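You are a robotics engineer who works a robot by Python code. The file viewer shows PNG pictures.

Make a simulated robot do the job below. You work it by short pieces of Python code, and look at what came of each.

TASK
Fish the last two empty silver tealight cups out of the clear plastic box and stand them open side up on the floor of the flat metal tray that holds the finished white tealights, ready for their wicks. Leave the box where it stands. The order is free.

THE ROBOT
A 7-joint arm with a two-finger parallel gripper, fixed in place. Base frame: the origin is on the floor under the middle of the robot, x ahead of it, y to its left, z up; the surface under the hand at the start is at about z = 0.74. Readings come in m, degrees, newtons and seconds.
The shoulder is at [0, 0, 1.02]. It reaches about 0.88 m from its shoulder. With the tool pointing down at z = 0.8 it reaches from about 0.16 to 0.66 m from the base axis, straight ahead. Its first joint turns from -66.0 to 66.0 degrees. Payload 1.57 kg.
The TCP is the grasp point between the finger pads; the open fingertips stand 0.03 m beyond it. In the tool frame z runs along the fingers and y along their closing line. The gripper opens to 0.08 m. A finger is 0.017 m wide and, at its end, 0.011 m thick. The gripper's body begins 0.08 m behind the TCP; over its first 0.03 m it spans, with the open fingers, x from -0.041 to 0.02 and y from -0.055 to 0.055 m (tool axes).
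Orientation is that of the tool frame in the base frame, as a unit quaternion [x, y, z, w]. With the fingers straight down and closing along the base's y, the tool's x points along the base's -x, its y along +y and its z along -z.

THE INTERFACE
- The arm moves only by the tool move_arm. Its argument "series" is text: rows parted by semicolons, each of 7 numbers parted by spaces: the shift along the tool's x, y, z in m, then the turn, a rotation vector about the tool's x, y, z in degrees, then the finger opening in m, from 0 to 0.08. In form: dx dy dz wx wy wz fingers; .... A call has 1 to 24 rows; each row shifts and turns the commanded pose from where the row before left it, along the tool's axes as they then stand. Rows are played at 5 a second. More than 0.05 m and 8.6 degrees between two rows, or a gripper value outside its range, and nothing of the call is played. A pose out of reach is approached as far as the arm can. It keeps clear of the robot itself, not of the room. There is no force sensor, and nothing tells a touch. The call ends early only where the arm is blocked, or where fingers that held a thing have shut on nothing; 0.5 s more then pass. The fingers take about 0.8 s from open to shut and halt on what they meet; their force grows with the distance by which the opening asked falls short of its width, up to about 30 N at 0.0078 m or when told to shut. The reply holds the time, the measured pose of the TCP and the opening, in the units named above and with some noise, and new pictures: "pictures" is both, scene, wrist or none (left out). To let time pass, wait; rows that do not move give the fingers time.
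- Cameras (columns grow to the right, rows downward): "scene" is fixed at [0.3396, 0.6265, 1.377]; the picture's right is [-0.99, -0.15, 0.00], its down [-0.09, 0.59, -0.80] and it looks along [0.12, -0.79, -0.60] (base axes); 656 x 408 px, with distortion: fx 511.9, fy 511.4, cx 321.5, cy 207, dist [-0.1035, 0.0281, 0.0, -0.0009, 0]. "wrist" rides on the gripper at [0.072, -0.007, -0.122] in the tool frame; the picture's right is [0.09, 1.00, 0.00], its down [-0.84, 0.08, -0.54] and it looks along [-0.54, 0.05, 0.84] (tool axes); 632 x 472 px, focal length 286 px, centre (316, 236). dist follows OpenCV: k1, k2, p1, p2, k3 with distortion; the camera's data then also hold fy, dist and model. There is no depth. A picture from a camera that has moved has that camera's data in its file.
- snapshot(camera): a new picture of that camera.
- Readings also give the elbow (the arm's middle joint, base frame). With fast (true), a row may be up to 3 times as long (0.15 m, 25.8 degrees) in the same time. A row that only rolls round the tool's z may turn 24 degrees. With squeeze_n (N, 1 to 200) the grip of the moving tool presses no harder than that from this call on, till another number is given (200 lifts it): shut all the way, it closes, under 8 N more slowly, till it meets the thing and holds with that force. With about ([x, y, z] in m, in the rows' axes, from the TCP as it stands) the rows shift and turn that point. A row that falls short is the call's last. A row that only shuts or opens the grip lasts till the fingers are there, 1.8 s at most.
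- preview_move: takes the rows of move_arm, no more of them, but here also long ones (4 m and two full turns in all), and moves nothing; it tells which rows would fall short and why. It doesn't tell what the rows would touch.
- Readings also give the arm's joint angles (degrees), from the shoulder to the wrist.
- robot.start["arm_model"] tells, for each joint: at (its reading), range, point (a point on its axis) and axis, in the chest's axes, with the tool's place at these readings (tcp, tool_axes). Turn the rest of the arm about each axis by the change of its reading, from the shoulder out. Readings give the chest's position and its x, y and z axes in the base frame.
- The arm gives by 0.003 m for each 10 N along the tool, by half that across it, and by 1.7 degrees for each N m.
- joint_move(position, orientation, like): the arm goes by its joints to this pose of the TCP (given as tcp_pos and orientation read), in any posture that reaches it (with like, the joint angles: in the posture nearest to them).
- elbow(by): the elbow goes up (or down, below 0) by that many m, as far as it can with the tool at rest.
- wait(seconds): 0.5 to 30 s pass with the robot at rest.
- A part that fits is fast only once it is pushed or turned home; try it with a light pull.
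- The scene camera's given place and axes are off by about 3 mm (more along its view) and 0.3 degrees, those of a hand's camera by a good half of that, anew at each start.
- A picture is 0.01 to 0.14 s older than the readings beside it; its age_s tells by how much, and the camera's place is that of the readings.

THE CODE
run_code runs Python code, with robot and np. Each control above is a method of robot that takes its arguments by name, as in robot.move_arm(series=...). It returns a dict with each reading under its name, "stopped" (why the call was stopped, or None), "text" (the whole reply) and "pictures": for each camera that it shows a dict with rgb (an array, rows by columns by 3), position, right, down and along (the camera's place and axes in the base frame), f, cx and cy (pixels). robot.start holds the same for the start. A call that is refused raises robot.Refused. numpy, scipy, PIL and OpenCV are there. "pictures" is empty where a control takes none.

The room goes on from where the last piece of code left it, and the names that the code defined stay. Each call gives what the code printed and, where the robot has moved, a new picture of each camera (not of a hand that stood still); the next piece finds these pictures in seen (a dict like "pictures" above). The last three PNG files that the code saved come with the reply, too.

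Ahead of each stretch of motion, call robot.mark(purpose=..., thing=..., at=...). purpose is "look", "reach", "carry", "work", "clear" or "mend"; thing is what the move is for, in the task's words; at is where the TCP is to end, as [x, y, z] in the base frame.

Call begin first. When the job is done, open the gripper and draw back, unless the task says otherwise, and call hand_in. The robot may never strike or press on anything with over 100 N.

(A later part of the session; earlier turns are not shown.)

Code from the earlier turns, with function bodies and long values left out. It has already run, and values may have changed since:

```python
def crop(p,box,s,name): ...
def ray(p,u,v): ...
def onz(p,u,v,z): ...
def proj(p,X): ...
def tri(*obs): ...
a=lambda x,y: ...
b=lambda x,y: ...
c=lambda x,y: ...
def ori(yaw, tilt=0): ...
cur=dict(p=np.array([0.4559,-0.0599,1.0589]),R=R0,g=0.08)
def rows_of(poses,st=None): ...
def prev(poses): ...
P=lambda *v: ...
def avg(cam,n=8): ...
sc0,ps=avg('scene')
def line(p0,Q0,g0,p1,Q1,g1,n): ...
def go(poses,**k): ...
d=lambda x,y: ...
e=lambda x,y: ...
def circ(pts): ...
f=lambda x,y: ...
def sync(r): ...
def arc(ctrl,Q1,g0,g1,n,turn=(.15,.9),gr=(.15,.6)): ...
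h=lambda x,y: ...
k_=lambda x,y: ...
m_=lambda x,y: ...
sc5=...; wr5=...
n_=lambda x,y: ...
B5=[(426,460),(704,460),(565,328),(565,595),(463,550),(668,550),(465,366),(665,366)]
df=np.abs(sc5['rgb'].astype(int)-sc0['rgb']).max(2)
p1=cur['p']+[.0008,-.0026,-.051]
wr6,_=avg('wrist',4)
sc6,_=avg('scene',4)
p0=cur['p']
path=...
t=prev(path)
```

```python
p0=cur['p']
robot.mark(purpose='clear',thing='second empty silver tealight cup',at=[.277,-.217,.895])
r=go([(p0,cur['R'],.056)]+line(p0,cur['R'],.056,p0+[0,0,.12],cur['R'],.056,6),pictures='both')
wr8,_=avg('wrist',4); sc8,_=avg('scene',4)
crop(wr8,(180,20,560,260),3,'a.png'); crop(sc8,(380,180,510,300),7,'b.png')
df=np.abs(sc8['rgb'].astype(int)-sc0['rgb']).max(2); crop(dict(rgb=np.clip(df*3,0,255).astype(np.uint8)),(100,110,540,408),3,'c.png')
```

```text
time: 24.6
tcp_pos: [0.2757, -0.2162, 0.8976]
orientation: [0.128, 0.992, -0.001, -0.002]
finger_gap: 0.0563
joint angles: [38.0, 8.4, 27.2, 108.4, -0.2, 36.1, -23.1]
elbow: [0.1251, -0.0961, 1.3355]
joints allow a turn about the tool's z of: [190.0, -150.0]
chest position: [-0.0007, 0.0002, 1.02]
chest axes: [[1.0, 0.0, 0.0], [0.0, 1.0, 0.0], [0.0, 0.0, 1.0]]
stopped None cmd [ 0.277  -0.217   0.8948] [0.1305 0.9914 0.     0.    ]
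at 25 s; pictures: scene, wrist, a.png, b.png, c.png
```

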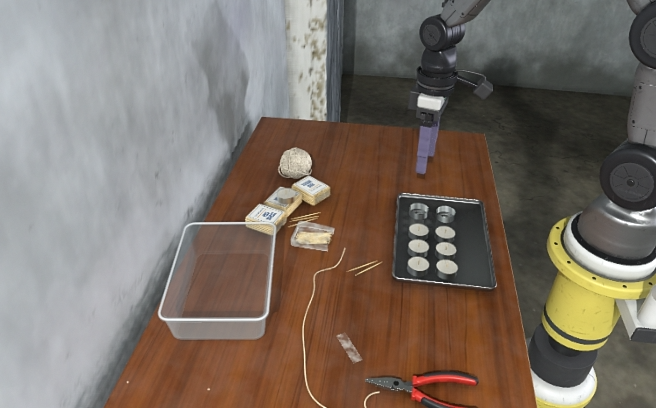

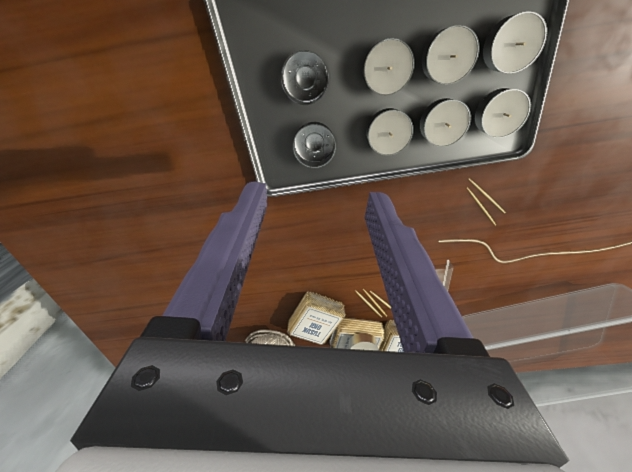

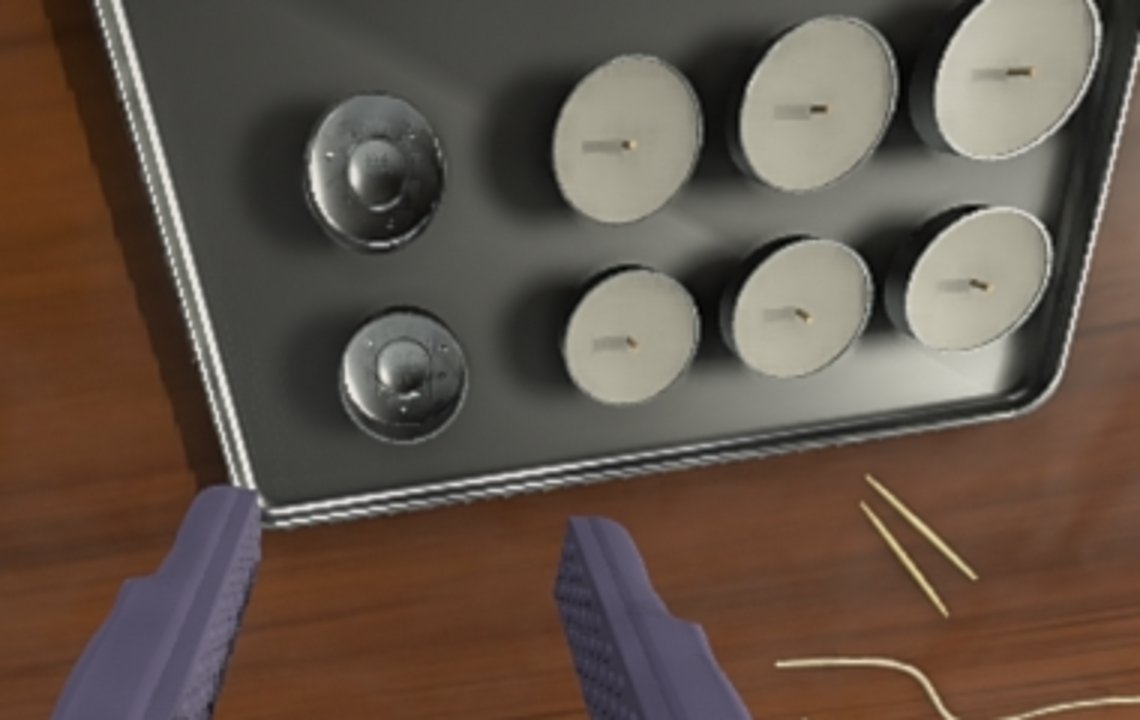

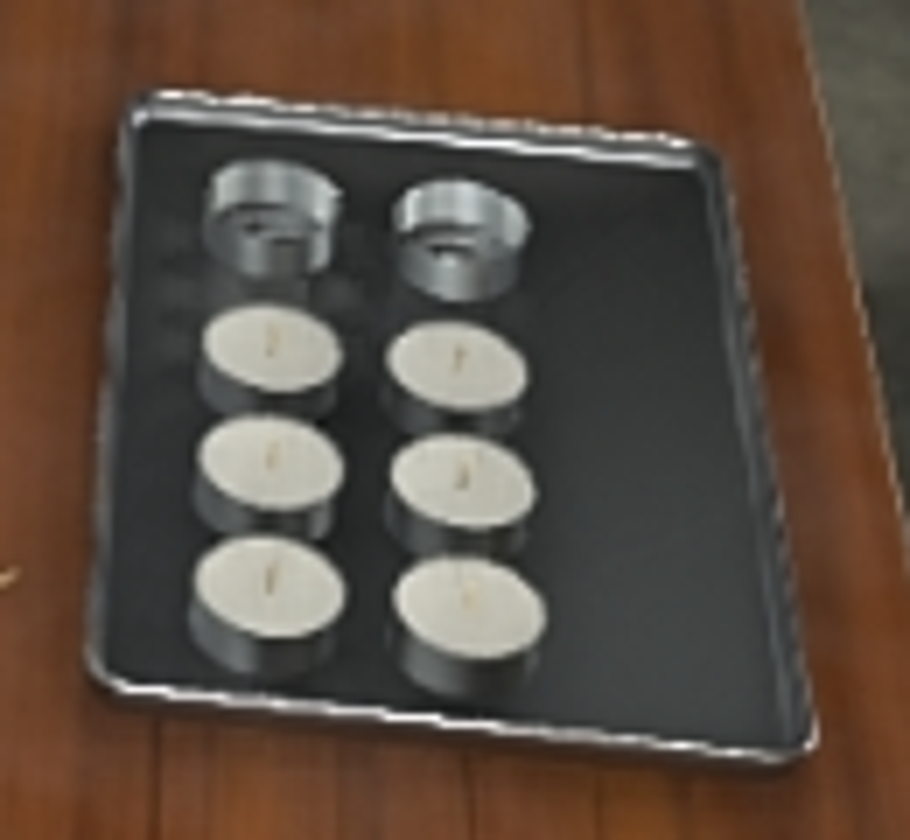

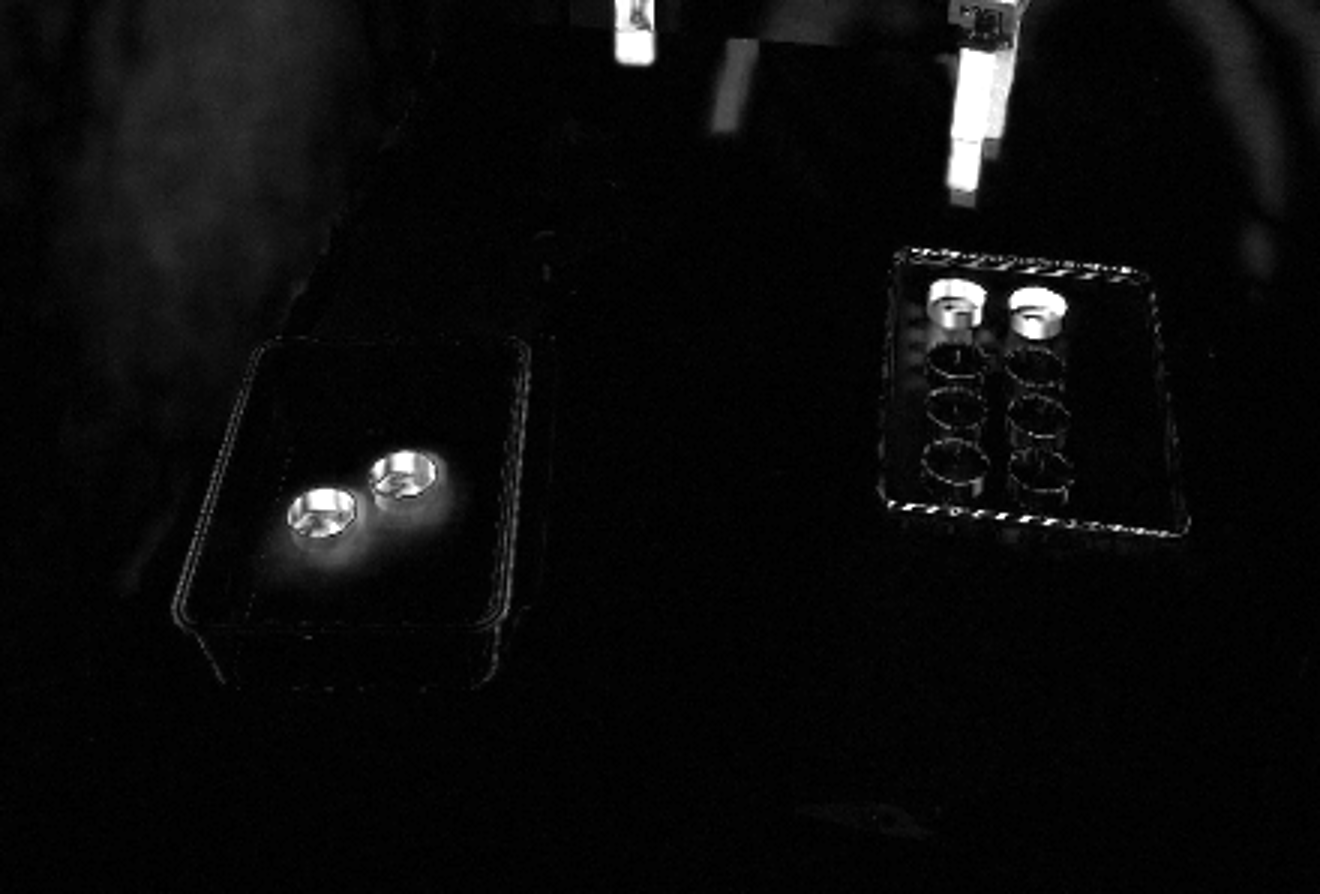

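Request:
hand_in()

```text
Handed in.
```

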